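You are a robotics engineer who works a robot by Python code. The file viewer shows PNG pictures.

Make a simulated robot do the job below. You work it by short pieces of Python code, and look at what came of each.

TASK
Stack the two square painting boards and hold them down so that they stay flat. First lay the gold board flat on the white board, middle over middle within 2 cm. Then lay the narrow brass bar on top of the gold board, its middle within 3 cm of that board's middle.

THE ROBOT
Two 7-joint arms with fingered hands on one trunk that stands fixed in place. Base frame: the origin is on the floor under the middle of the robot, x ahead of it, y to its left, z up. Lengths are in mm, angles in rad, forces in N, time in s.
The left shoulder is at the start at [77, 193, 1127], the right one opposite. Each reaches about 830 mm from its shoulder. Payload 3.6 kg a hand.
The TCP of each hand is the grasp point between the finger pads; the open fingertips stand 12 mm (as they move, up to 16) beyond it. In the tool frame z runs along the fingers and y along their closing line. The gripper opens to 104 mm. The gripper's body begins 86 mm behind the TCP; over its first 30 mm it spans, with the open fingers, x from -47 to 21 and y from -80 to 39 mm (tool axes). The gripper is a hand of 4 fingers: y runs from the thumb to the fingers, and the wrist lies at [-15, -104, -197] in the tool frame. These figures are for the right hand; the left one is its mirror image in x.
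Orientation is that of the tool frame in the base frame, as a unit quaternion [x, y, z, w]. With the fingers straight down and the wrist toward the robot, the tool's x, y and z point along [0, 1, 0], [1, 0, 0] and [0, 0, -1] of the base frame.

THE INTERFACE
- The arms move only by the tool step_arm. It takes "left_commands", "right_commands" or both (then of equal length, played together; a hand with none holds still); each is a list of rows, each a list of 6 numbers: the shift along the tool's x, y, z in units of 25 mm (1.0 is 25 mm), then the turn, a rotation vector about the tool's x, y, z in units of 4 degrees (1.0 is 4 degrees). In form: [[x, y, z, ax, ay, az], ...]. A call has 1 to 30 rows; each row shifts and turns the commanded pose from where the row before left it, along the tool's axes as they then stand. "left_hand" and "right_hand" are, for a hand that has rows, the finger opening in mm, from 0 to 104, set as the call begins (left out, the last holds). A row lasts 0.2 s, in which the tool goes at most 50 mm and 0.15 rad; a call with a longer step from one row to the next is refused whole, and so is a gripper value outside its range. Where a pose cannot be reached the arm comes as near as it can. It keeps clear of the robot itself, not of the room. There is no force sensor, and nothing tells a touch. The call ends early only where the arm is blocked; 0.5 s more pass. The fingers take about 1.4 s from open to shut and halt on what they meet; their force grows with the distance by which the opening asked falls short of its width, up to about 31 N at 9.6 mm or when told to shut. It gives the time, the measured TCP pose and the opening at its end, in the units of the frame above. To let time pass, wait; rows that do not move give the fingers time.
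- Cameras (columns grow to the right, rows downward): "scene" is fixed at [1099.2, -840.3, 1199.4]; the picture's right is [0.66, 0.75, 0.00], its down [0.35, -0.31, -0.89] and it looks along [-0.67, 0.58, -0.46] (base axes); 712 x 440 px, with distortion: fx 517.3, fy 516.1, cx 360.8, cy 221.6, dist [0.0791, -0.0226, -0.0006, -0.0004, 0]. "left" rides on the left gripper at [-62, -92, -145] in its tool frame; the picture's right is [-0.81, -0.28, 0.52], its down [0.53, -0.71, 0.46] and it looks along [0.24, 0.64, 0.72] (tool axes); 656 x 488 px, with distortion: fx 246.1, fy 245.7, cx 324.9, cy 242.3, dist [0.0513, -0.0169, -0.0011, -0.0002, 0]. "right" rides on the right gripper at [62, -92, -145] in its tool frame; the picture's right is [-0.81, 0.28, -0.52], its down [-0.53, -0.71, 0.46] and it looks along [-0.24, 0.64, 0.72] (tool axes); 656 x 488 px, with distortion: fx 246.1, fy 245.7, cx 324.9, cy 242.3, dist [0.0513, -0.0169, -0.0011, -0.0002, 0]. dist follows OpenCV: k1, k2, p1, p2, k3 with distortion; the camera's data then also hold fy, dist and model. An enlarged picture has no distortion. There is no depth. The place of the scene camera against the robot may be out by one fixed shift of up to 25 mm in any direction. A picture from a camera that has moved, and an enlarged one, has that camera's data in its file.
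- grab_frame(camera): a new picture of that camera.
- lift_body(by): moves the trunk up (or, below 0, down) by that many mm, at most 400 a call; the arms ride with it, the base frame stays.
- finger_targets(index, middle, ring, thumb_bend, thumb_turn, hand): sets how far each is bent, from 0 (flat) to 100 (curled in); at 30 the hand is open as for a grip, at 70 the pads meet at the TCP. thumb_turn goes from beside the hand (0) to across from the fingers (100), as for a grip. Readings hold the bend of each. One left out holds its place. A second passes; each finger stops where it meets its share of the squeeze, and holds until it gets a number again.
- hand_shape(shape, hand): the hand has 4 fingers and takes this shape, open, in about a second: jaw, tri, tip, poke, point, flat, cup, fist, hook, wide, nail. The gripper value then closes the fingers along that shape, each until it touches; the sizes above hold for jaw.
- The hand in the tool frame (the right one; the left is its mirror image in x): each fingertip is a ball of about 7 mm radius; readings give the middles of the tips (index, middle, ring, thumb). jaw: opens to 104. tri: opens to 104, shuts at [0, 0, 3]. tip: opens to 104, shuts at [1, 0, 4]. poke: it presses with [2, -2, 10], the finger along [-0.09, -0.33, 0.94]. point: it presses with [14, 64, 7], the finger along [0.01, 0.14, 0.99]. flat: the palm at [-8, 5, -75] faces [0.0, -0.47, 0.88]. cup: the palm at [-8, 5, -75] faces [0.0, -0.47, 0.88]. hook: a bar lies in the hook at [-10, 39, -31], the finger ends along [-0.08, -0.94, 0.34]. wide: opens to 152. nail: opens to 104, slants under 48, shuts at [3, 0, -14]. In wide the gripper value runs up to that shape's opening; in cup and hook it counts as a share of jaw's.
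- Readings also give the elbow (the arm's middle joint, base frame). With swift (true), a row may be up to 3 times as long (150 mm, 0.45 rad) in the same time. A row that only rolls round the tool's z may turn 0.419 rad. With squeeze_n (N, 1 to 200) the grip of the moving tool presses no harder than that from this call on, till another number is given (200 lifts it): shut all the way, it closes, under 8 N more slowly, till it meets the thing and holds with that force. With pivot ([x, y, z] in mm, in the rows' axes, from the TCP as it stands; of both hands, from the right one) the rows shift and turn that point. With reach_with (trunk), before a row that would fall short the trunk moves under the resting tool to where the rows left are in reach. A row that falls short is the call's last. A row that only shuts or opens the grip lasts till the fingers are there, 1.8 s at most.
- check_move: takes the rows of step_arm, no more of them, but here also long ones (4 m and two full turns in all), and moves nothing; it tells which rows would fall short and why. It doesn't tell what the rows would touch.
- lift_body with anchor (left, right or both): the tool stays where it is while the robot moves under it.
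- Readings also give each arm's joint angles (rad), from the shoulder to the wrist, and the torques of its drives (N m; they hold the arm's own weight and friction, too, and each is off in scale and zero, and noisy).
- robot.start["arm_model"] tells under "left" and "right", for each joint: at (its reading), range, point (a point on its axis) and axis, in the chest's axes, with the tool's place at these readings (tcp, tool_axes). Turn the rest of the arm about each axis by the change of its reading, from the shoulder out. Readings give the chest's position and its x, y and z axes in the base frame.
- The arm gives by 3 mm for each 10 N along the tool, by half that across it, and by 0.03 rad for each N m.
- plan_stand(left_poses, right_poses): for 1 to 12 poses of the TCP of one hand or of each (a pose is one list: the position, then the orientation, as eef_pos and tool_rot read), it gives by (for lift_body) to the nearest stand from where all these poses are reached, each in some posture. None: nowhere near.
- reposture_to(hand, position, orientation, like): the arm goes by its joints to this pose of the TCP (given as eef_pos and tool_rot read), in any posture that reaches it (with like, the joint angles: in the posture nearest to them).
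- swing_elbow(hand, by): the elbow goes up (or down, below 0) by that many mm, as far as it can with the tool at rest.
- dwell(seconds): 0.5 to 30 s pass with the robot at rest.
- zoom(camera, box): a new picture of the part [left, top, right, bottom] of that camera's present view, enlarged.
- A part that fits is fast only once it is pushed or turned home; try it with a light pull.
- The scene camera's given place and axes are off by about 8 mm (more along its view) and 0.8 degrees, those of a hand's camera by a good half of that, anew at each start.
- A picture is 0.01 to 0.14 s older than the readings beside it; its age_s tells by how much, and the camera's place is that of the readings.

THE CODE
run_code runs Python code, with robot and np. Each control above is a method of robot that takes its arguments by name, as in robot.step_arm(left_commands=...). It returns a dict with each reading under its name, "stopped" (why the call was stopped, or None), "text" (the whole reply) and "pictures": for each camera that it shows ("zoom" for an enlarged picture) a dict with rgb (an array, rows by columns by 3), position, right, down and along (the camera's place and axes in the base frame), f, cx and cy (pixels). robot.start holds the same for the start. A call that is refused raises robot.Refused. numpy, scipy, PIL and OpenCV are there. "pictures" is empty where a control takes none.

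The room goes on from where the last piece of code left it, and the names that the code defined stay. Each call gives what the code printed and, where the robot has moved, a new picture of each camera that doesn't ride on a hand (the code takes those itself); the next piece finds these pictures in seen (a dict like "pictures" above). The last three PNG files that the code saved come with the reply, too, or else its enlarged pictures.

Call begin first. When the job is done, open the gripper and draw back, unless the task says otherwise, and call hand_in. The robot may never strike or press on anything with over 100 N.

Request:
begin()

```text
The code runs in /workdir/runs/start0.
t: 0.0
left_eef_pos: [479.0, -73.4, 1029.4]
left_tool_rot: [0.706, 0.708, 0.001, 0.0]
left_grip_width: 103.7
left_shape: jaw
left_bend: [30.0, 30.0, 30.0, 30.0, 97.0]
left_fingertips: [[-6.0, 58.1, 3.0], [11.4, 59.1, 3.9], [27.8, 59.8, -0.1], [-0.2, -58.9, 1.9]]
left_joint angles: [2.004, 0.122, -1.14, 1.88, 0.878, -2.011, 1.428]
left_joint torques: [13.53, 0.83, 6.9, 0.56, -0.51, 0.09, -0.12]
left_elbow: [389.7, 201.9, 1105.5]
right_eef_pos: [351.1, -441.3, 967.1]
right_tool_rot: [0.707, 0.707, -0.001, 0.0]
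right_grip_width: 103.7
right_shape: jaw
right_bend: [30.0, 30.0, 30.0, 30.0, 97.0]
right_fingertips: [[6.4, 58.1, 3.3], [-11.2, 58.7, 4.7], [-27.7, 58.4, 0.5], [-0.1, -58.7, 2.0]]
right_joint angles: [0.668, 2.559, -0.89, 2.236, 0.513, 0.173, 1.62]
right_joint torques: [4.23, 10.44, 3.48, -3.34, 0.21, 0.08, 0.09]
right_elbow: [63.1, -380.9, 1374.8]
trunk travel left (down, up): [-360.0, 176.0]
chest position: [60.6, 0.1, 1137.8]
chest axes: [[0.8571, 0.0, -0.5152], [0.0, 1.0, 0.0], [0.5152, 0.0, 0.8571]]
at 0 s; pictures: scene
```

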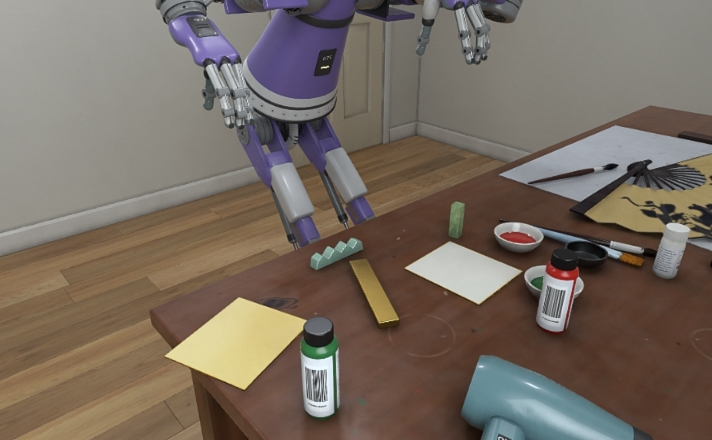

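```python
from PIL import Image
import cv2, json
print(robot.start.keys())
print({k:(v if k!='rgb' else v.shape) for k,v in robot.start['pictures']['scene'].items()})
print(robot.start['arm_model'])
def save(p,name,scale=1):
    im=Image.fromarray(p['rgb'])
    if scale!=1: im=im.resize((int(im.width*scale),int(im.height*scale)),Image.LANCZOS)
    im.save(name)
z1=robot.zoom(camera='scene',box=[140,270,360,410]); 
z2=robot.zoom(camera='scene',box=[290,190,590,350]);
l=robot.grab_frame(camera='left'); r=robot.grab_frame(camera='right')
print(z1['pictures'].keys(), l['pictures'].keys())
print({k:(v if k!='rgb' else v.shape) for k,v in z1['pictures']['zoom'].items()})
print({k:(v if k!='rgb' else v.shape) for k,v in r['pictures']['right'].items()})
save(z1['pictures']['zoom'],'z1.png');save(z2['pictures']['zoom'],'z2.png')
im=np.hstack([l['pictures']['left']['rgb'],r['pictures']['right']['rgb']]); Image.fromarray(im).save('hands.png')
```

```text
dict_keys(['stopped', 'text', 't', 'left_eef_pos', 'left_tool_rot', 'left_grip_width', 'left_shape', 'left_bend', 'left_fingertips', 'left_joint angles', 'left_joint torques', 'left_elbow', 'right_eef_pos', 'right_tool_rot', 'right_grip_width', 'right_shape', 'right_bend', 'right_fingertips', 'right_joint angles', 'right_joint torques', 'right_elbow', 'trunk travel left (down, up)', 'chest position', 'chest axes', 'pictures', 'arm_model'])
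{'position': array([1099.2, -840.3, 1199.4]), 'right': array([0.6599, 0.7514, 0.    ]), 'down': array([ 0.3477, -0.3054, -0.8865]), 'along': array([-0.6661,  0.585 , -0.4628]), 'f': 517.3, 'cx': 360.8, 'cy': 221.6, 'fy': 516.1, 'dist': array([ 0.0791, -0.0226, -0.0006, -0.0004,  0.    ]), 'model': 'radial', 'age_s': 0.094, 'rgb': (440, 712, 3)}
{'left': {'at': [2.00311, 0.12217, -1.13953, 1.87955, 0.8779, -2.0101, 1.42768], 'range': [[-1.15192, 2.96706], [-0.40143, 2.56563], [-2.56563, 2.56563], [0.03491, 2.51327], [-2.86234, 2.86234], [-2.00713, 2.00713], [-3.00197, 3.00197]], 'point': [[20.0, 124.6, 0.0], [20.0, 192.6, 0.0], [104.4, 204.0, 38.9], [299.0, 204.3, 142.1], [291.6, 117.1, 183.2], [224.0, -58.3, 237.9], [275.0, -58.3, 217.3]], 'axis': [[0.0, -1.0, 0.0], [-0.4189, 0.0, 0.908], [-0.9013, -0.1218, -0.4158], [0.4268, -0.4149, -0.8035], [0.345, 0.896, -0.2794], [-0.3705, -0.1435, -0.9177], [-0.9272, -0.0007, 0.3745]], 'slides': [False, False, False, False, False, False, False], 'tcp': [415.2, -73.2, 122.7], 'tool_axes': [[-0.001, 1.0, -0.0005], [0.8571, 0.0011, 0.5152], [0.5152, 0.0001, -0.8571]]}, 'right': {'at': [0.66916, 2.55865, -0.89082, 2.23542, 0.51243, 0.17261, 1.61967], 'range': [[-1.15192, 2.96706], [-0.40143, 2.56563], [-2.56563, 2.56563], [0.03491, 2.51327], [-2.86234, 2.86234], [-2.00713, 2.00713], [-3.00197, 3.00197]], 'point': [[20.0, -124.6, 0.0], [20.0, -192.6, 0.0], [-28.5, -244.1, 61.3], [-119.5, -383.3, 205.9], [-33.2, -423.4, 188.6], [146.3, -457.0, 117.9], [197.3, -457.0, 97.3]], 'axis': [[0.0, -1.0, 0.0], [-0.7843, 0.0, -0.6204], [-0.5179, -0.5504, 0.6548], [0.3951, 0.5249, 0.7538], [0.9166, -0.1716, -0.361], [0.3739, 0.0488, 0.9262], [0.9273, 0.0, -0.3744]], 'slides': [False, False, False, False, False, False, False], 'tcp': [337.4, -442.0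, 2.7], 'tool_axes': [[0.0, 1.0, 0.0], [0.857, 0.0, 0.5153], [0.5153, 0.0001, -0.857]]}}
dict_keys(['zoom']) dict_keys(['left'])
{'position': array([1099.2, -840.3, 1199.4]), 'right': array([0.6599, 0.7514, 0.    ]), 'down': array([ 0.3477, -0.3054, -0.8865]), 'along': array([-0.6661,  0.585 , -0.4628]), 'f': 1644.6, 'cx': 703.2, 'cy': -152.3, 'age_s': 0.094, 'rgb': (443, 712, 3)}
{'position': array([ 260.2, -380.8, 1109.9]), 'right': array([ 0.2745, -0.8102,  0.5178]), 'down': array([-0.713 , -0.5329, -0.4557]), 'along': array([ 0.6451, -0.2442, -0.724 ]), 'f': 246.1, 'cx': 324.9, 'cy': 242.3, 'fy': 245.7, 'dist': array([ 0.0513, -0.0169, -0.0011, -0.0002,  0.    ]), 'model': 'radial', 'age_s': 0.101, 'rgb': (488, 656, 3)}
at 0 s; pictures: z1.png, z2.png, hands.png
```

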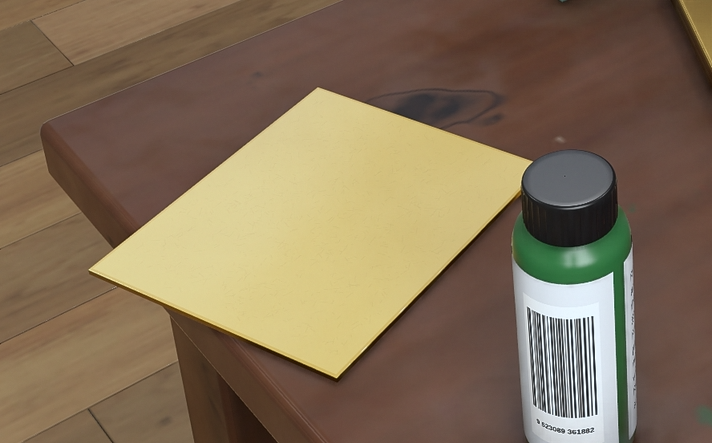

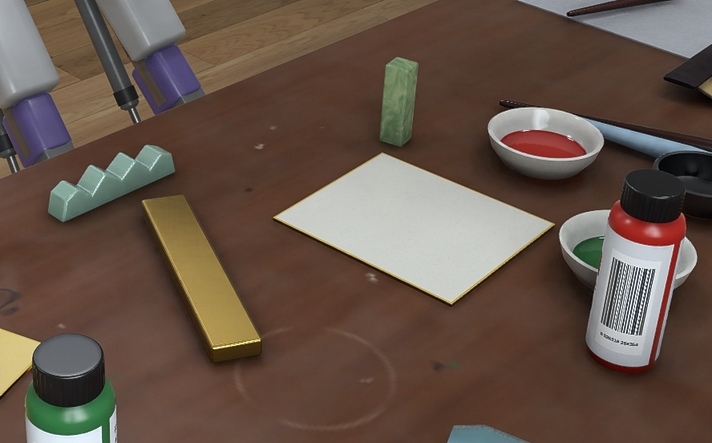

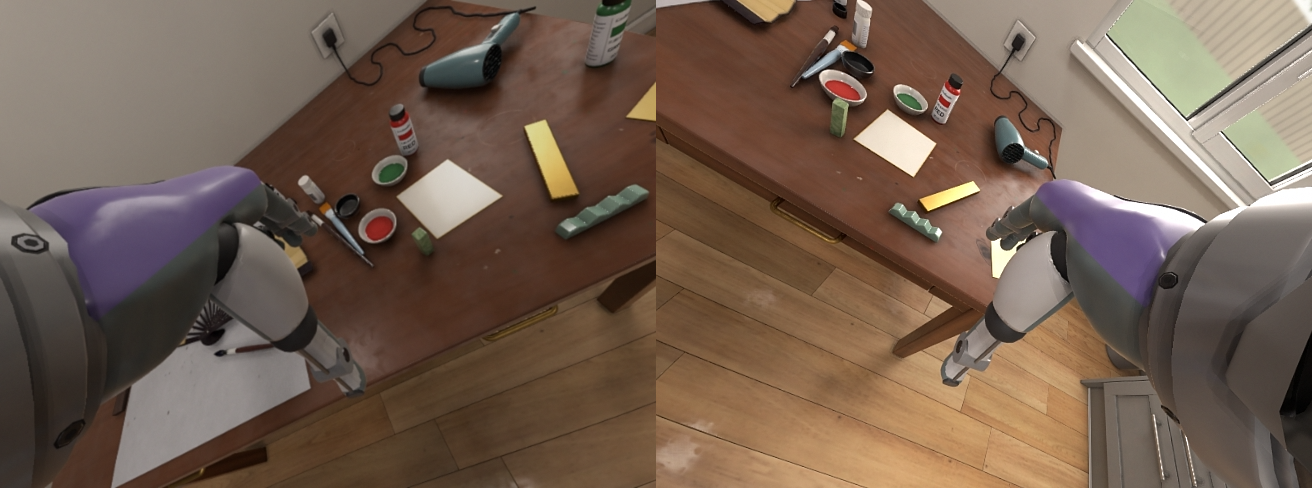

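```python
from scipy.spatial.transform import Rotation as Rot
def ray(p,u,v):
    fx=p['f']; fy=p.get('fy',fx)
    if 'dist' in p and p['dist'] is not None:
        K=np.array([[fx,0,p['cx']],[0,fy,p['cy']],[0,0,1.]])
        x,y=cv2.undistortPoints(np.array([[[u,v]]],float),K,np.array(p['dist'],float))[0,0]
    else: x,y=(u-p['cx'])/fx,(v-p['cy'])/fy
    d=x*np.array(p['right'])+y*np.array(p['down'])+np.array(p['along'])
    return np.array(p['position'],float),d/np.linalg.norm(d)
def onz(p,u,v,z):
    o,d=ray(p,u,v); return o+d*(z-o[2])/d[2]
def proj(p,X):
    X=np.array(X,float)-p['position']; c=np.array([X@p['right'],X@p['down'],X@p['along']])
    x,y=c[0]/c[2],c[1]/c[2]
    if 'dist' in p and p['dist'] is not None:
        k1,k2,p1,p2,k3=p['dist']; r2=x*x+y*y; s=1+k1*r2+k2*r2*r2+k3*r2**3
        x,y=x*s+2*p1*x*y+p2*(r2+2*x*x), y*s+p1*(r2+2*y*y)+2*p2*x*y
    return np.array([p['f']*x+p['cx'],p.get('fy',p['f'])*y+p['cy']])
def tri(obs):
    A=np.zeros((3,3));b=np.zeros(3);rs=[ray(*o) for o in obs]
    for o,d in rs:
        M=np.eye(3)-np.outer(d,d);A+=M;b+=M@o
    X=np.linalg.solve(A,b)
    return X,[round(float(np.linalg.norm(np.cross(X-o,d))),1) for o,d in rs]
np.set_printoptions(precision=3,suppress=True,linewidth=160)
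Z1=z1['pictures']['zoom'];Z2=z2['pictures']['zoom'];L0=l['pictures']['left'];R0=r['pictures']['right'];S0=robot.start['pictures']['scene']
zl=robot.zoom(camera='left',box=[370,100,656,280])['pictures']['zoom']
zr=robot.zoom(camera='right',box=[170,90,400,290])['pictures']['zoom']
save(zl,'zl.png');save(zr,'zr.png')
print(zl['rgb'].shape,zr['rgb'].shape)
for o in [[(Z2,273,217),(L0,502,196),(R0,915-656,177)],[(Z2,382,153),(L0,438,238),(R0,854-656,141)],[(Z2,554,224),(L0,397,197),(R0,887-656,110)],[(Z2,451,304),(L0,450,159),(R0,937-656,145)]]:
    print(tri(o), tri(o[1:]))
```

```text
(489, 656, 3) (489, 656, 3)
(array([ 627.165, -322.736,  751.166]), [8.7, 11.4, 4.1]) (array([ 646.533, -322.884,  730.613]), [2.0, 2.0])
(array([ 617.893, -203.348,  750.684]), [6.8, 11.0, 6.2]) (array([ 638.949, -198.163,  726.045]), [1.3, 1.3])
(array([ 752.483, -191.313,  750.091]), [5.2, 10.9, 7.9]) (array([ 785.33 , -185.816,  721.798]), [0.9, 0.9])
(array([ 760.929, -313.686,  749.456]), [4.5, 9.3, 6.4]) (array([ 787.96 , -316.012,  726.525]), [0.2, 0.2])
at 0 s; pictures: zl.png, zr.png
```

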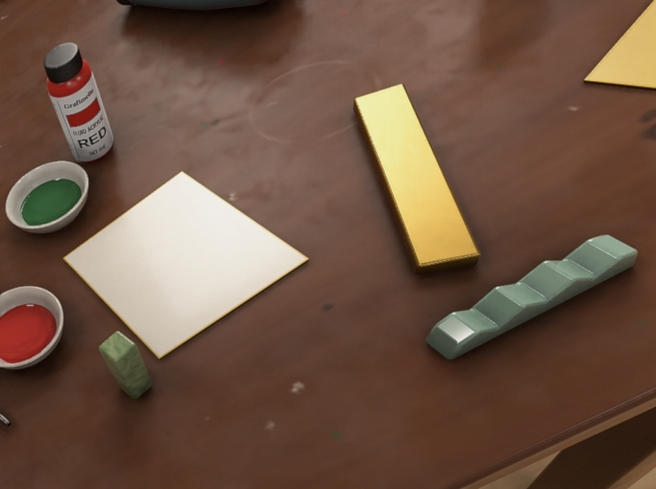

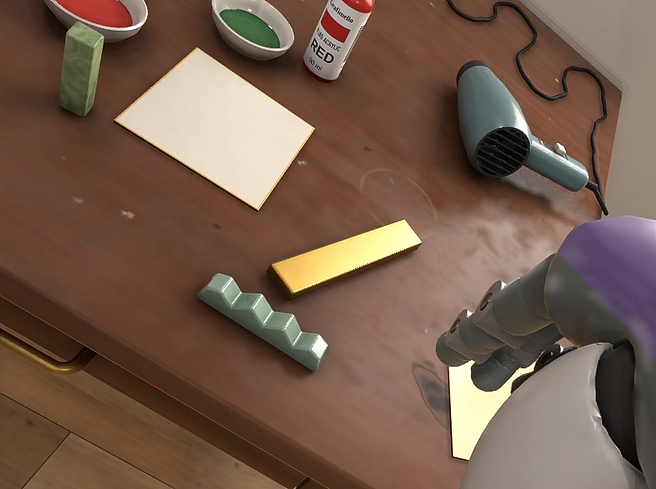

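```python
W={'a':[(Z2,273,217),(zl,309,259),(zr,259,210)],'b':[(Z2,382,153),(zl,160,358),(zr,114,121)],'c':[(Z2,554,224),(zl,63,259),(zr,196,47)],'d':[(Z2,451,304),(zl,182,171),(zr,316,129)],
'bar1':[(Z2,142,200),(zl,479,255),(zr,291,291)],'bar2':[(Z2,183,195),(zl,418,264),(zr,272,265)],'bar3':[(Z2,261,340),(zl,354,97),(zr,405,219)],'bar4':[(Z2,211,347),(zl,403,84),(zr,422,239)]}
pts={}
for k,o in W.items():
    X,e=tri(o[1:]); pts[k]=X; print(k,X,e)
# scene shift
A=np.zeros((3,3));b=np.zeros(3)
for k,o in W.items():
    oo,d=ray(*o[0]);M=np.eye(3)-np.outer(d,d);A+=M;b+=M@(pts[k]-oo)
sh=np.linalg.solve(A+1e-2*np.eye(3),b);print(sh)
def shifted(p,sh):
    q=dict(p);q['position']=np.array(p['position'])+sh;return q
for nm,uv in {'g1':(319,87),'g2':(89,271),'g3':(338,378),'tc':(42,125),'te':(340,0),'te2':(200,330)}.items():
    print(nm,onz(shifted(Z1,sh),*uv,727))
print(onz(zl,584,81,727),onz(zr,452,457,727))
```

```text
a [ 642.91  -321.915  733.17 ] [1.2, 1.2]
b [ 636.965 -196.734  729.197] [2.1, 2.1]
c [ 786.678 -184.578  722.241] [1.3, 1.3]
d [ 793.184 -313.89   724.938] [0.1, 0.1]
bar1 [ 574.468 -379.625  749.113] [0.5, 0.5]
bar2 [ 591.359 -357.073  743.609] [0.1, 0.1]
bar3 [ 742.942 -432.653  739.664] [1.3, 1.3]
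bar4 [ 723.256 -454.376  746.343] [0.3, 0.3]
[ 46.987 -17.188   1.204]
g1 [ 530.23  -565.362  727.   ]
g2 [ 582.052 -702.74   727.   ]
g3 [ 703.03  -655.262  727.   ]
tc [ 471.077 -678.488  727.   ]
te [ 468.554 -517.838  727.   ]
te2 [ 644.233 -683.497  727.   ]
[ 656.625 -523.419  727.   ] [ 538.943 -559.59   727.   ]
at 0 s; pictures: none, as the robot has not moved
```

```python
st=dict(robot.start)
def upd(r):
    for k,v in r.items():
        if k not in('pictures',): st[k]=v
    if r.get('stopped'): print('STOPPED',r['stopped'])
    return r
def pose(h): return np.array(st[h+'_eef_pos'],float),Rot.from_quat(st[h+'_tool_rot'])
def mkrows(p0,R0,p1,R1,step=25,astep=0.1,n=None):
    p0=np.array(p0,float);p1=np.array(p1,float)
    rv=(R0.inv()*R1).as_rotvec()
    if n is None: n=max(1,int(np.ceil(max(np.linalg.norm(p1-p0)/step,np.linalg.norm(rv)/astep))))
    rows=[];R=R0
    for k in range(n):
        rows.append(list(R.inv().apply((p1-p0)/n)/25)+list(np.degrees(rv/n)/4)); R=R*Rot.from_rotvec(rv/n)
    return [[float(x) for x in r_] for r_ in rows]
def show(h):
    p,R=pose(h);print(h,'t',st['t'],'p',p,'z',R.apply([0,0,1]),'y',R.apply([0,1,0]),'w',st[h+'_grip_width'],'q',st[h+'_joint angles'],'elb',st[h+'_elbow'])
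def move(h,p1,R1=None,step=25,astep=0.1,grip=None,n=None,quiet=False,**kw):
    p0,R0=pose(h)
    if R1 is None:R1=R0
    rows=mkrows(p0,R0,p1,R1,step,astep,n)
    for i in range(0,len(rows),30):
        a={h+'_commands':rows[i:i+30]}
        if grip is not None:a[h+'_hand']=grip
        r=upd(robot.step_arm(**a,**kw))
        if r.get('stopped'):break
    p,R=pose(h)
    if not quiet: print('err',p-np.array(p1),round(float(np.degrees((R.inv()*R1).magnitude())),2),'deg');show(h)
    return r
def chk(h,p1,R1=None,step=40,astep=0.14):
    p0,R0=pose(h)
    if R1 is None:R1=R0
    rows=mkrows(p0,R0,p1,R1,step,astep)
    if len(rows)>30: rows=mkrows(p0,R0,p1,R1,n=30)
    return robot.check_move(**{h+'_commands':rows})['text']
def RZY(z,y):
    z=np.array(z,float);z/=np.linalg.norm(z);y=np.array(y,float);y-=z*(y@z);y/=np.linalg.norm(y)
    return Rot.from_matrix(np.c_[np.cross(y,z),y,z])
def Rpinch(yaw,pitch,roll=0):
    # fingers under, thumb on top; pointing along yaw, pitched down
    return Rot.from_euler('z',yaw,degrees=True)*Rot.from_euler('y',pitch,degrees=True)*Rot.from_euler('x',roll,degrees=True)*RZY([1,0,0],[0,0,-1])
def Rdown(yaw,tilt=0):
    return Rot.from_euler('z',yaw,degrees=True)*Rot.from_euler('y',-tilt,degrees=True)*RZY([0,0,-1],[1,0,0])
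def P(p,R): return [float(x) for x in list(p)+list(R.as_quat())]
for p,yaw,pit in [((575,-690,745),0,0),((575,-690,745),30,0),((575,-690,745),60,0),((575,-690,745),90,0),((450,-600,745),0,0),((450,-600,745),20,0),((450,-600,745),45,0),((450,-600,745),-30,0),((650,-255,775),0,30),((700,-305,775),90,30),((660,-300,775),45,30)]:
    r_=robot.plan_stand(right_poses=[P(p,Rpinch(yaw,pit))]); print(p,yaw,pit,r_['text'])
```

```text
(575, -690, 745) 0 0 by: -300.0
(575, -690, 745) 30 0 by: None
(575, -690, 745) 60 0 by: None
(575, -690, 745) 90 0 by: None
(450, -600, 745) 0 0 by: -100.0
(450, -600, 745) 20 0 by: -300.0
(450, -600, 745) 45 0 by: -300.0
(450, -600, 745) -30 0 by: 0.0
(650, -255, 775) 0 30 by: 0.0
(700, -305, 775) 90 30 by: None
(660, -300, 775) 45 30 by: -200.0
at 0 s; pictures: scene
```

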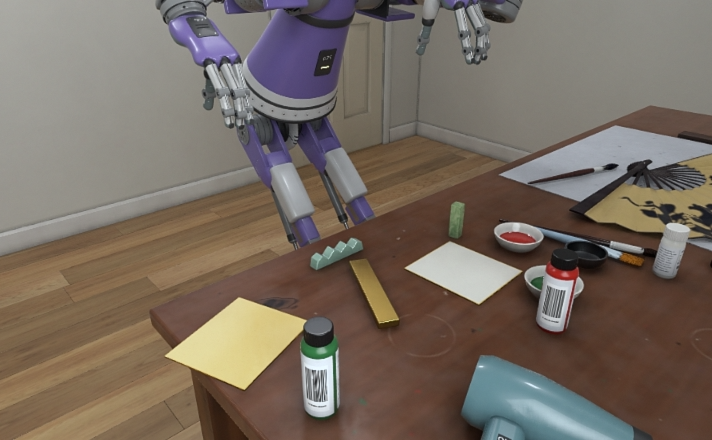

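```python
views=[('left',L0,pose('left')),('right',R0,pose('right'))]
def snap(h,name=None,scale=1):
    p=robot.grab_frame(camera=h)['pictures'][h]; views.append((h,p,pose(h)))
    if name: save(p,name,scale)
    return p
def zoom(h,box,name=None):
    p=robot.zoom(camera=h,box=box)['pictures']['zoom']
    if name: save(p,name)
    return p
print(chk('right',(430,-620,920),Rdown(-30)))
move('right',(430,-620,920),Rdown(-30))
V2=snap('right','v2.png',2)
```

```text
every row is in reach
right fingertips at the last pose, as now bent (base frame): [[483.0, -644.0, 916.0], [475.0, -660.0, 915.0], [467.0, -674.0, 919.0], [379.0, -591.0, 917.0]]
err [ 1.7 -0.5 -0.1] 0.26 deg
right t 2.3 p [ 431.7 -620.5  919.9] z [-0.004  0.002 -1.   ] y [ 0.866 -0.5   -0.004] w 103.8 q [0.086, 2.393, -0.74, 1.573, 0.75, 0.213, 1.929] elb [192.2, -417.2, 1309.7]
at 2 s; pictures: scene, v2.png
```

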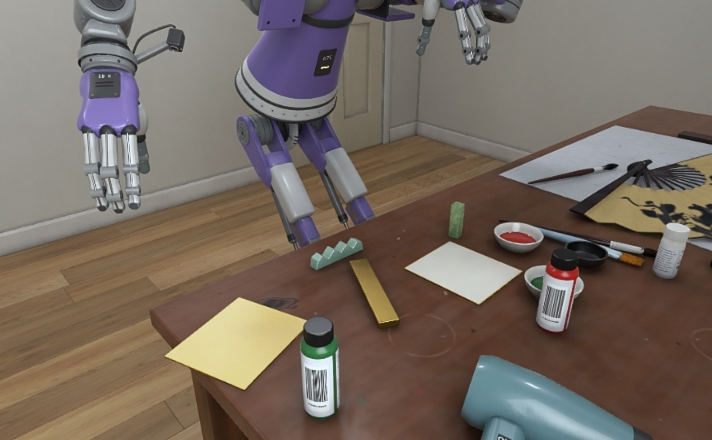

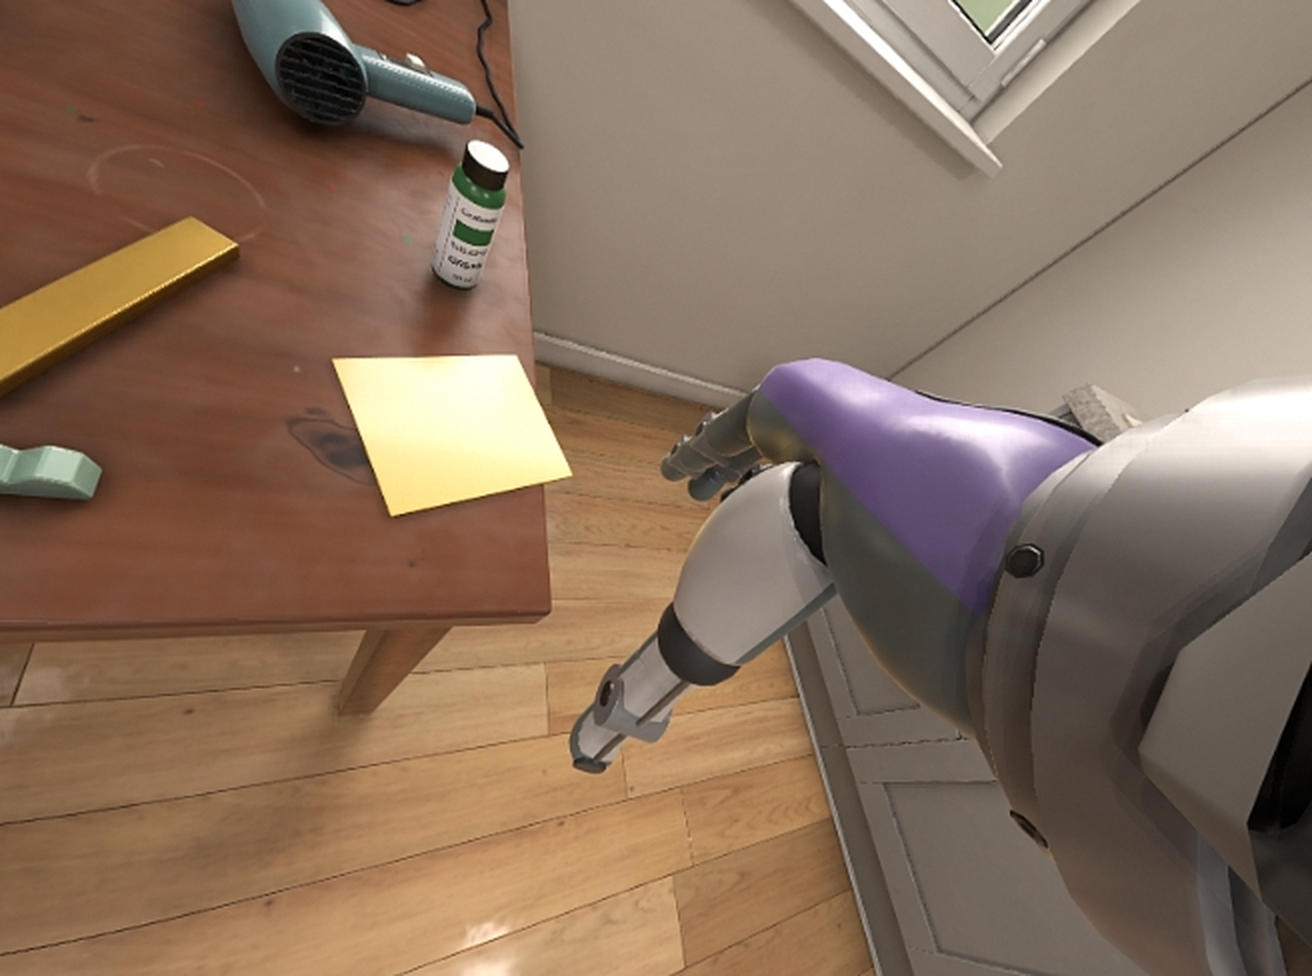

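```python
Z2a=zoom('right',[130,150,330,330],'z2a.png')
Z2b=zoom('right',[0,80,200,260],'z2b.png')
ZSa=zoom('scene',[60,110,200,230],'zsa.png'); ZSa_tips=[pose('right')[0]+pose('right')[1].apply(t) for t in st['right_fingertips']]
print(ZSa_tips)
```

```text
[array([ 485.204, -643.998,  916.342]), array([ 476.919, -659.536,  914.935]), array([ 468.425, -673.686,  919.132]), array([ 380.807, -591.233,  918.162])]
at 2 s; pictures: z2a.png, z2b.png, zsa.png
```

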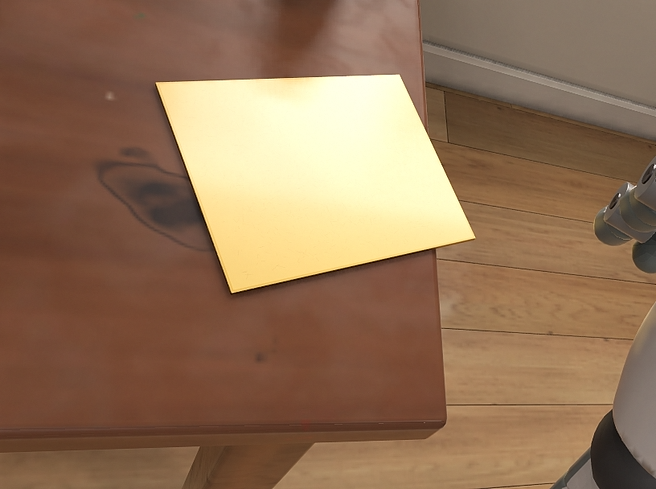

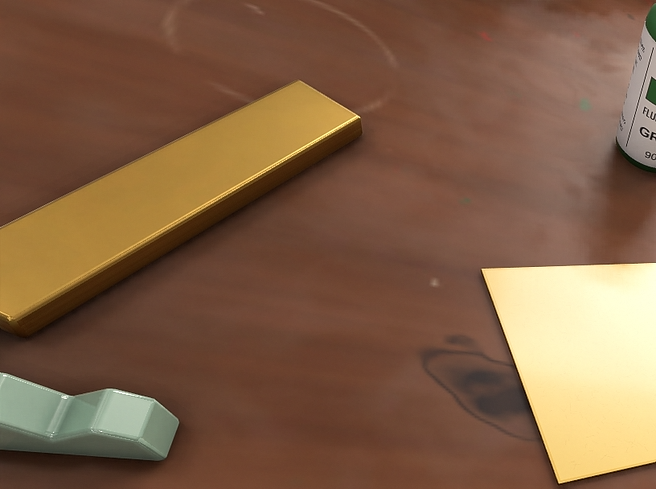

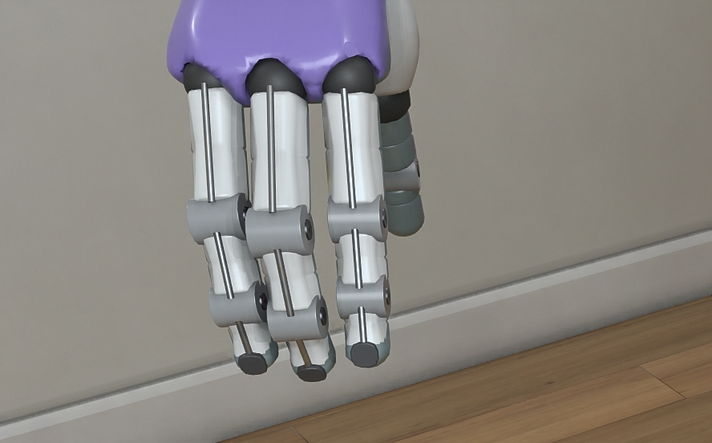

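```python
print(chk('right',(560,-560,930),Rdown(10)))
move('right',(560,-560,930),Rdown(10))
V3=snap('right','v3.png',2)
```

```text
every row is in reach
right fingertips at the last pose, as now bent (base frame): [[614.0, -544.0, 928.0], [618.0, -561.0, 927.0], [621.0, -577.0, 931.0], [500.0, -570.0, 928.0]]
err [-1.   0.2  1.2] 0.28 deg
right t 4.2 p [ 559.  -559.8  931.2] z [ 0.003  0.    -1.   ] y [0.984 0.178 0.003] w 103.8 q [-0.335, 2.374, -0.335, 1.011, 0.552, 0.761, 1.773] elb [262.9, -417.1, 1244.0]
at 4 s; pictures: scene, v3.png
```

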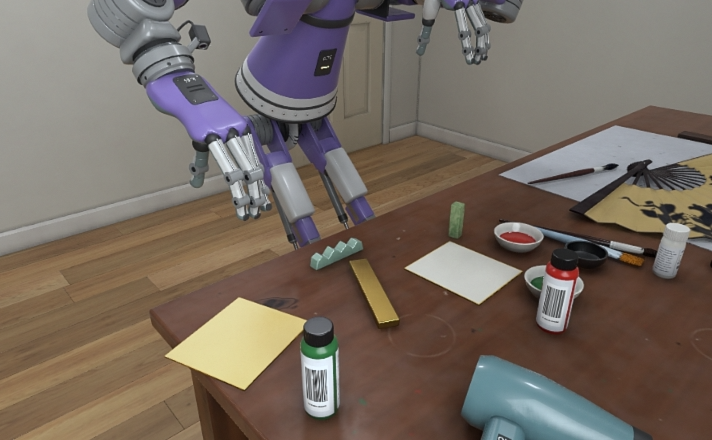

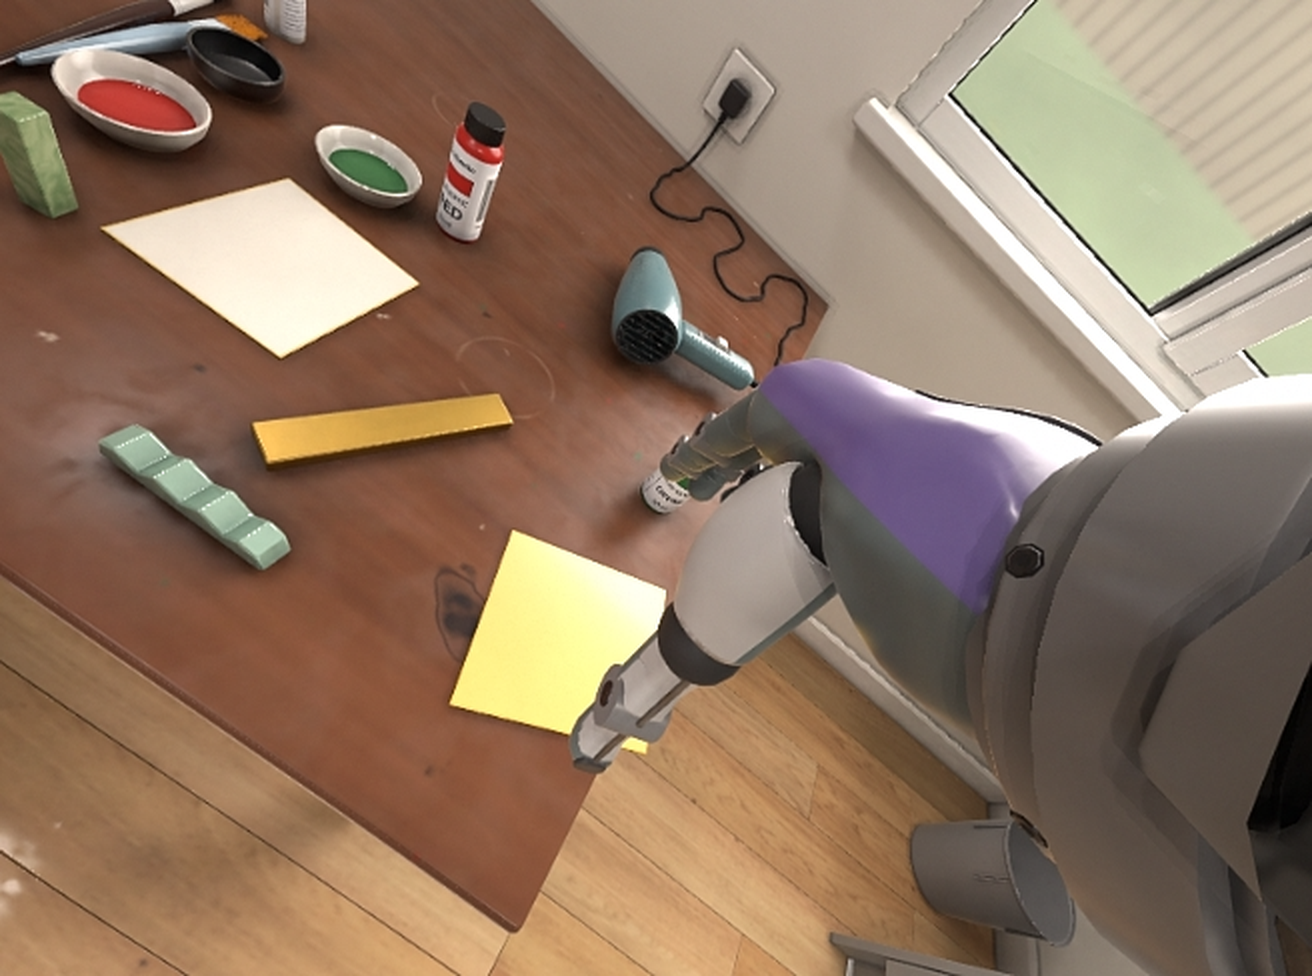

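```python
Z3a=zoom('right',[30,70,280,256],'z3a.png')
Z3b=zoom('right',[190,240,390,390],'z3b.png')
ZSb=zoom('scene',[170,110,310,230],'zsb.png'); ZSb_tips=[pose('right')[0]+pose('right')[1].apply(t) for t in st['right_fingertips']]
print(ZSb_tips)
```

```text
[array([ 615.05 , -543.185,  928.062]), array([ 618.769, -560.398,  926.668]), array([ 621.392, -576.691,  930.872]), array([ 501.256, -570.32 ,  929.035])]
at 4 s; pictures: z3a.png, z3b.png, zsb.png
```

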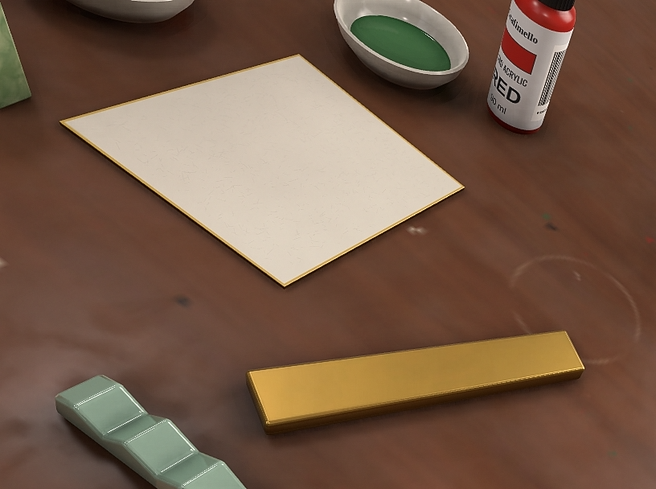

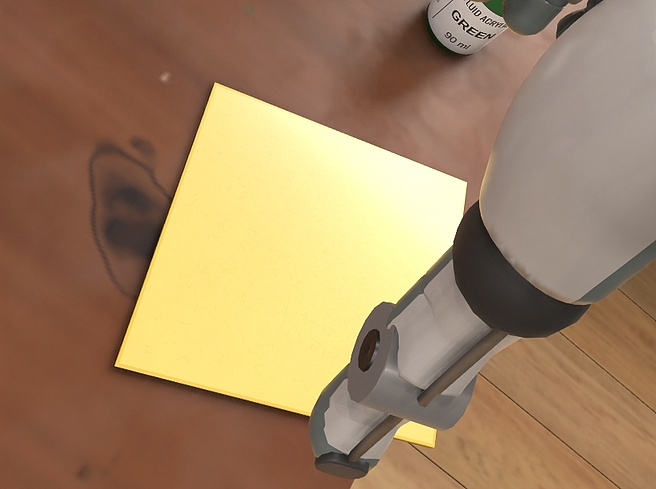

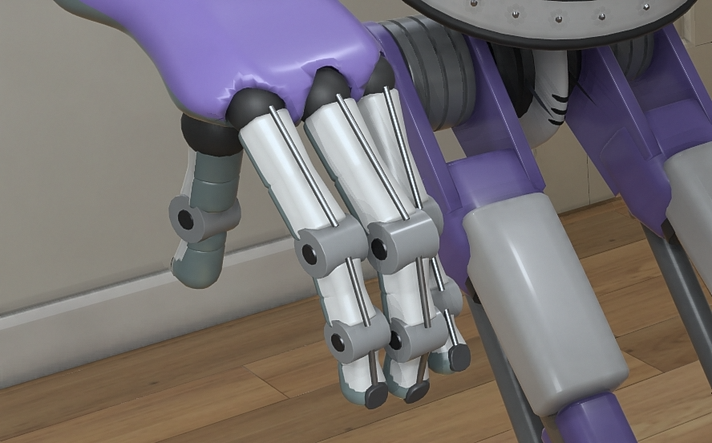

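```python
print(chk('right',(600,-400,930),Rdown(-25)))
move('right',(600,-400,930),Rdown(-25))
V4=snap('right','v4.png',2)
```

```text
right hand would fall short: row 4, 5 (row 4: joint 2, 7 at its end (1 is at the shoulder); short by 19.0 mm and 0.07 rad; another posture of the arm reaches the last pose; with reach_with the robot looks for a place from which the rows are in reach)
right fingertips at the last pose, as now bent (base frame): [[654.0, -420.0, 926.0], [648.0, -436.0, 925.0], [641.0, -451.0, 929.0], [546.0, -375.0, 927.0]]
err [-14.5 -51.6  -0.9] 11.04 deg
right t 5.8 p [ 585.5 -451.6  929.1] z [ 0.006 -0.001 -1.   ] y [ 0.97  -0.241  0.006] w 103.8 q [-0.161, 2.562, -0.211, 1.536, -0.272, 0.152, 2.998] elb [263.0, -368.4, 1307.0]
at 6 s; pictures: scene, v4.png
```

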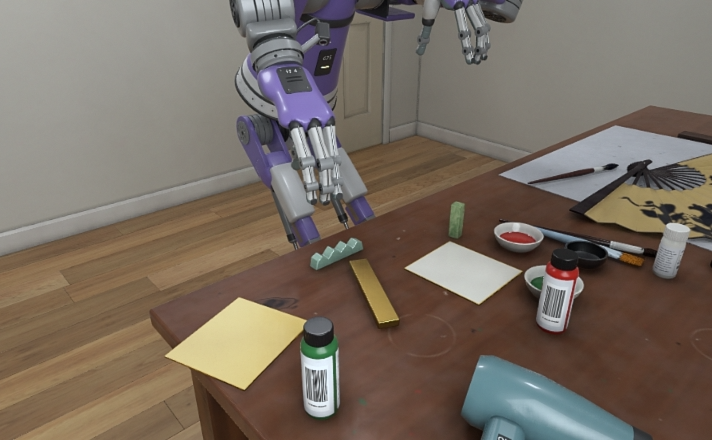

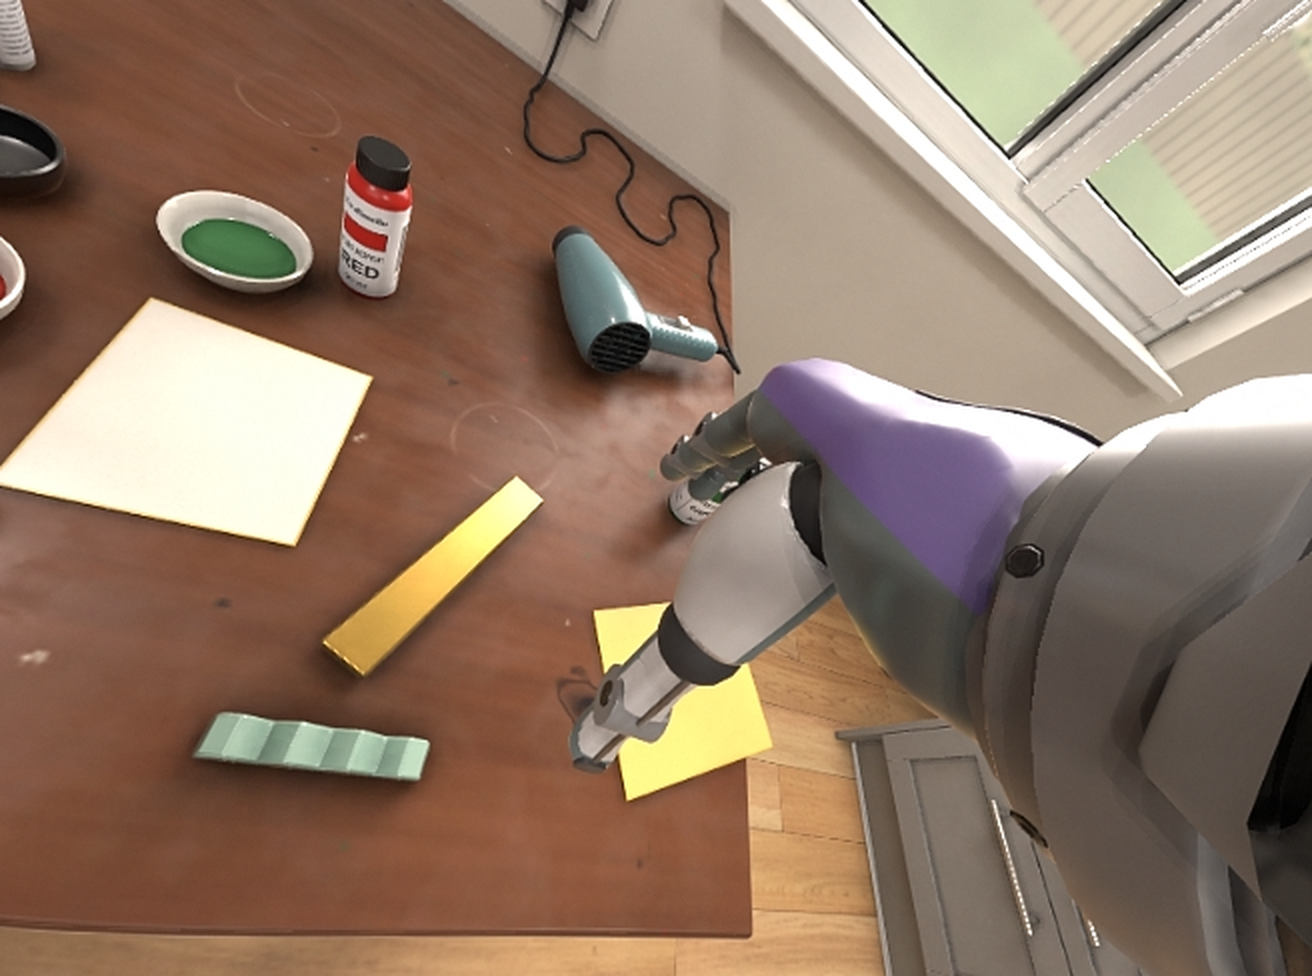

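```python
Z4a=zoom('right',[0,140,280,349],'z4a.png')
Z4b=zoom('right',[200,290,440,480],'z4b.png')
ZSc=zoom('scene',[250,110,390,230],'zsc.png'); ZSc_tips=[pose('right')[0]+pose('right')[1].apply(t) for t in st['right_fingertips']]
print(ZSc_tips)
```

```text
[array([ 643.444, -459.416,  926.131]), array([ 639.786, -476.642,  924.722]), array([ 635.488, -492.578,  928.909]), array([ 528.524, -437.529,  926.77 ])]
at 6 s; pictures: z4a.png, z4b.png, zsc.png
```

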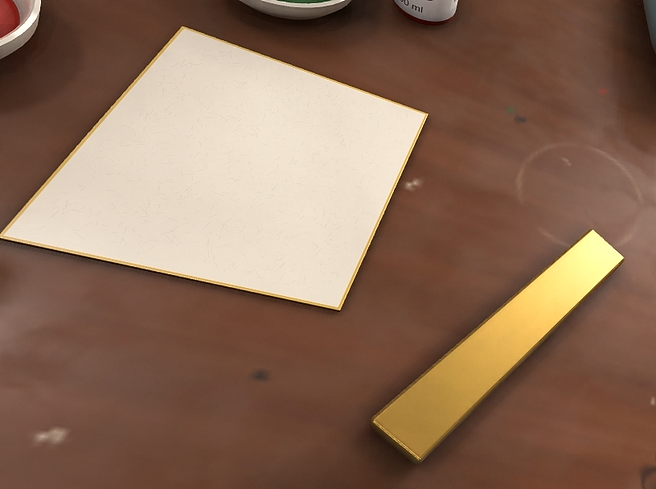

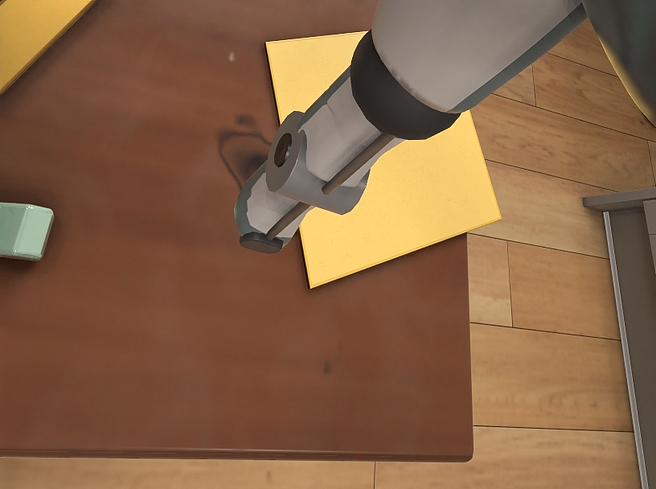

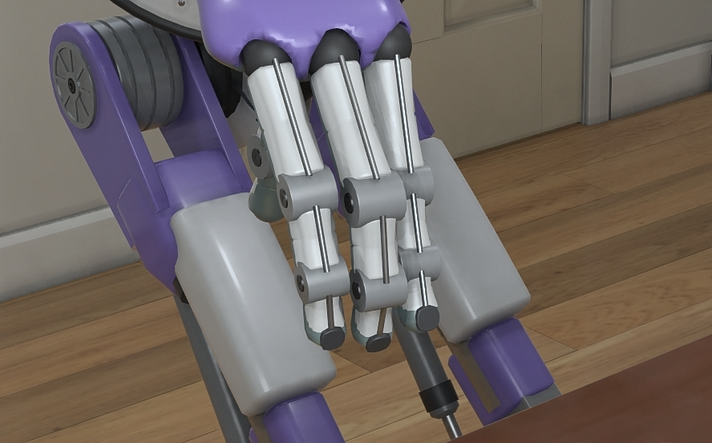

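```python
from scipy.optimize import least_squares
obs=[]  # cam, pic, name, u, v, sigma(px)
def add(cam,p,d,s=1.5):
    for k,(u,v) in d.items(): obs.append((cam,p,k,u,v,s))
add('scene',Z2,dict(a=(273,217),b=(382,153),c=(554,224),d=(451,303),bar1=(142,200),bar2=(183,195),bar3=(261,340),bar4=(211,347)))
add('scene',Z1,dict(g1=(319,87),g2=(89,270),g3=(338,376)))
add('left',zl,dict(a=(309,259),b=(160,358),c=(63,259),d=(182,171),bar1=(479,255),bar2=(418,264),bar3=(354,97),bar4=(403,84),g4=(584,81)))
add('right',zr,dict(a=(259,210),b=(114,121),c=(196,47),d=(316,129),bar1=(291,291),bar2=(272,265),bar3=(405,219),bar4=(422,239),g1=(452,457)))
add('right',Z2a,dict(g1=(231,292),g2=(475,237),g3=(399,74),g4=(155,82),spot=(110,96),knot=(260,357)))
add('right',Z2b,dict(bar3=(300,80),bar4=(361,117),g4=(481,268),g1=(559,483),spot=(435,283)))
add('right',Z3a,dict(a=(284,286),b=(60,122),c=(299,54),d=(465,187),bar1=(267,423),bar2=(248,372),bar3=(566,331),bar4=(584,368),dk=(182,301)))
add('right',Z3b,dict(g1=(115,366),g2=(434,447),g3=(467,182),g4=(215,82),spot=(165,77),knot=(85,472)))
add('right',Z4a,dict(a=(341,309),c=(183,26),d=(428,114),bar1=(420,459),bar2=(373,420),bar3=(593,229),bar4=(624,257),dk=(261,375)))
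add('right',Z4b,dict(g1=(310,288),g2=(501,218),g4=(265,41),spot=(232,57),knot=(327,367)))
known=[]
for p,T,uv in [(ZSa,ZSa_tips,[(367,346),(312,358),(255,351),(405,217)]),(ZSb,ZSb_tips,[(362,385),(405,382),(448,351),(197,268)]),(ZSc,ZSc_tips,[(325,328),(371,331),(420,313),(266,203)])]:
    for X,(u,v) in zip(T,uv): known.append(('scene',p,X,u,v,4))
def corr(p,c):
    q=dict(p);M=np.c_[p['right'],p['down'],p['along']]
    q['position']=np.array(p['position'])+M@c[:3]; M=M@Rot.from_rotvec(c[3:]).as_matrix()
    q['right'],q['down'],q['along']=M.T;return q
names=sorted({o[2] for o in obs})
cams=['scene','left','right']
def grp(n): return 0 if n in('a','b','c','d') else 1 if n[0]=='g' else 2 if n.startswith('bar') else 3
def unpack(x):
    C={c:x[6*i:6*i+6] for i,c in enumerate(cams)}; zs=x[18:22]
    Pn={n:np.array([x[22+2*i],x[23+2*i],zs[grp(n)]]) for i,n in enumerate(names)}
    return C,zs,Pn
def res(x):
    C,zs,Pn=unpack(x);r_=[]
    for cam,p,n,u,v,s in obs: r_+=list((proj(corr(p,C[cam]),Pn[n])-[u,v])/s)
    for cam,p,X,u,v,s in known: r_+=list((proj(corr(p,C[cam]),X)-[u,v])/s)
    r_+=list(C['scene']/[16,16,18,.012,.012,.012])+list(C['left']/[4,4,5,.007,.007,.007])+list(C['right']/[4,4,5,.007,.007,.007])
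    r_+=[(zs[0]-zs[1])/1.0,(zs[1]-zs[3]-2.5)/1.0]
    return np.array(r_)
x0=np.zeros(22+2*len(names));x0[18:22]=[740,740,752,738]
for i,n in enumerate(names):
    o=[o for o in obs if o[2]==n][-1];x0[22+2*i:24+2*i]=onz(o[1],o[3],o[4],740)[:2]
sol=least_squares(res,x0,loss='soft_l1',x_scale='jac');C,zs,Pn=unpack(sol.x)
cov=np.linalg.inv(sol.jac.T@sol.jac)
print(C,zs,np.sqrt(np.diag(cov))[:24]);print(Pn);print(np.sqrt(np.mean(sol.fun**2)),np.abs(sol.fun).max())
for a_,b_ in ['ab','bc','cd','da',('g1','g2'),('g2','g3'),('g3','g4'),('g4','g1'),('bar1','bar2'),('bar2','bar3'),('bar3','bar4'),('bar4','bar1')]:
    d=Pn[b_]-Pn[a_];print(a_,b_,round(np.linalg.norm(d),1),round(np.degrees(np.arctan2(d[1],d[0])),1))
```

```text
{'scene': array([12.827,  5.135, 20.415,  0.01 ,  0.005,  0.001]), 'left': array([ 2.5  ,  0.615,  1.694, -0.   ,  0.005,  0.002]), 'right': array([ -2.094,  -0.788, -13.1  ,   0.01 ,  -0.002,  -0.011])} [753.948 753.523 762.617 751.275] [3.069 2.97  1.533 0.004 0.004 0.002 2.641 2.423 2.664 0.004 0.005 0.004 1.199 1.213 0.852 0.002 0.003 0.002 1.247 0.998 1.101 1.255 0.69  0.674]
{'a': array([ 626.549, -313.889,  753.948]), 'b': array([ 617.821, -194.089,  753.948]), 'bar1': array([ 565.291, -372.582,  762.617]), 'bar2': array([ 577.843, -348.158,  762.617]), 'bar3': array([ 719.348, -418.852,  762.617]), 'bar4': array([ 706.477, -443.491,  762.617]), 'c': array([ 752.621, -184.303,  753.948]), 'd': array([ 761.459, -304.199,  753.948]), 'dk': array([ 588.793, -298.187,  751.275]), 'g1': array([ 524.39 , -544.105,  753.523]), 'g2': array([ 572.633, -671.517,  753.523]), 'g3': array([ 685.4  , -628.671,  753.523]), 'g4': array([ 637.357, -501.374,  753.523]), 'knot': array([ 494.274, -558.315,  751.275]), 'spot': array([ 624.708, -484.252,  751.275])}
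3.5525390185988326 25.326357014375958
a b 120.1 94.2
b c 135.2 4.2
c d 120.2 -85.8
d a 135.3 -175.9
g1 g2 136.2 -69.3
g2 g3 120.6 20.8
g3 g4 136.1 110.7
g4 g1 120.8 -159.3
bar1 bar2 27.5 62.8
bar2 bar3 158.2 -26.5
bar3 bar4 27.8 -117.6
bar4 bar1 158.0 153.3
at 6 s; pictures: none, as the robot has not moved
```

```python
picn={id(v):k for k,v in dict(Z1=Z1,Z2=Z2,zl=zl,zr=zr,Z2a=Z2a,Z2b=Z2b,Z3a=Z3a,Z3b=Z3b,Z4a=Z4a,Z4b=Z4b).items()}
for cam,p,n,u,v,s in obs:
    e=proj(corr(p,C[cam]),Pn[n])-[u,v]
    if np.linalg.norm(e)>2.0: print(picn[id(p)],n,e)
for cam,p,X,u,v,s in known: print(proj(corr(p,C[cam]),X)-[u,v])
for k,p in dict(R0=R0,zr=zr,V2=V2,Z2a=Z2a,V3=V3,Z3a=Z3a,V4=V4,Z4a=Z4a,Z4b=Z4b).items(): print(k,p['position'],p['along'],p['f'],p['cx'],p['cy'],p['age_s'])
```

```text
zr b [ 0.879 -2.252]
zr bar4 [-0.25   3.205]
Z4a c [-0.844 -1.894]
[0.406 1.761]
[-0.884 -1.069]
[-0.318 -1.789]
[-2.454  0.355]
[ 80.535 -29.44 ]
[-3.533 -2.655]
[-90.385  34.385]
[0.196 1.58 ]
[ 89.188 -11.163]
[-4.648  0.602]
[-101.305   16.252]
[1.077 3.115]
R0 [ 260.2 -380.8 1109.9] [ 0.645 -0.244 -0.724] 246.1 324.9 242.3 0.101
zr [ 260.2 -380.8 1109.9] [ 0.645 -0.244 -0.724] 609.6 423.9 370.6 0.101
V2 [ 383.4 -521.4 1063.8] [ 0.434 -0.532 -0.727] 246.1 324.9 242.3 0.099
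Z2a [ 383.4 -521.4 1063.8] [ 0.434 -0.532 -0.727] 671.6 580.4 250.2 0.099
V3 [ 459.4 -515.5 1076.3] [ 0.679 -0.126 -0.723] 246.1 324.9 242.3 0.091
Z3a [ 459.4 -515.5 1076.3] [ 0.679 -0.126 -0.723] 660.0 767.4 451.9 0.091
V4 [ 512.3 -369.6 1071.8] [ 0.57  -0.392 -0.723] 246.1 324.9 242.3 0.08
Z4a [ 512.3 -369.6 1071.8] [ 0.57  -0.392 -0.723] 580.5 749.7 238.9 0.08
Z4b [ 512.3 -369.6 1071.8] [ 0.57  -0.392 -0.723] 653.3 340.4 -125.6 0.08
at 6 s; pictures: none, as the robot has not moved
```

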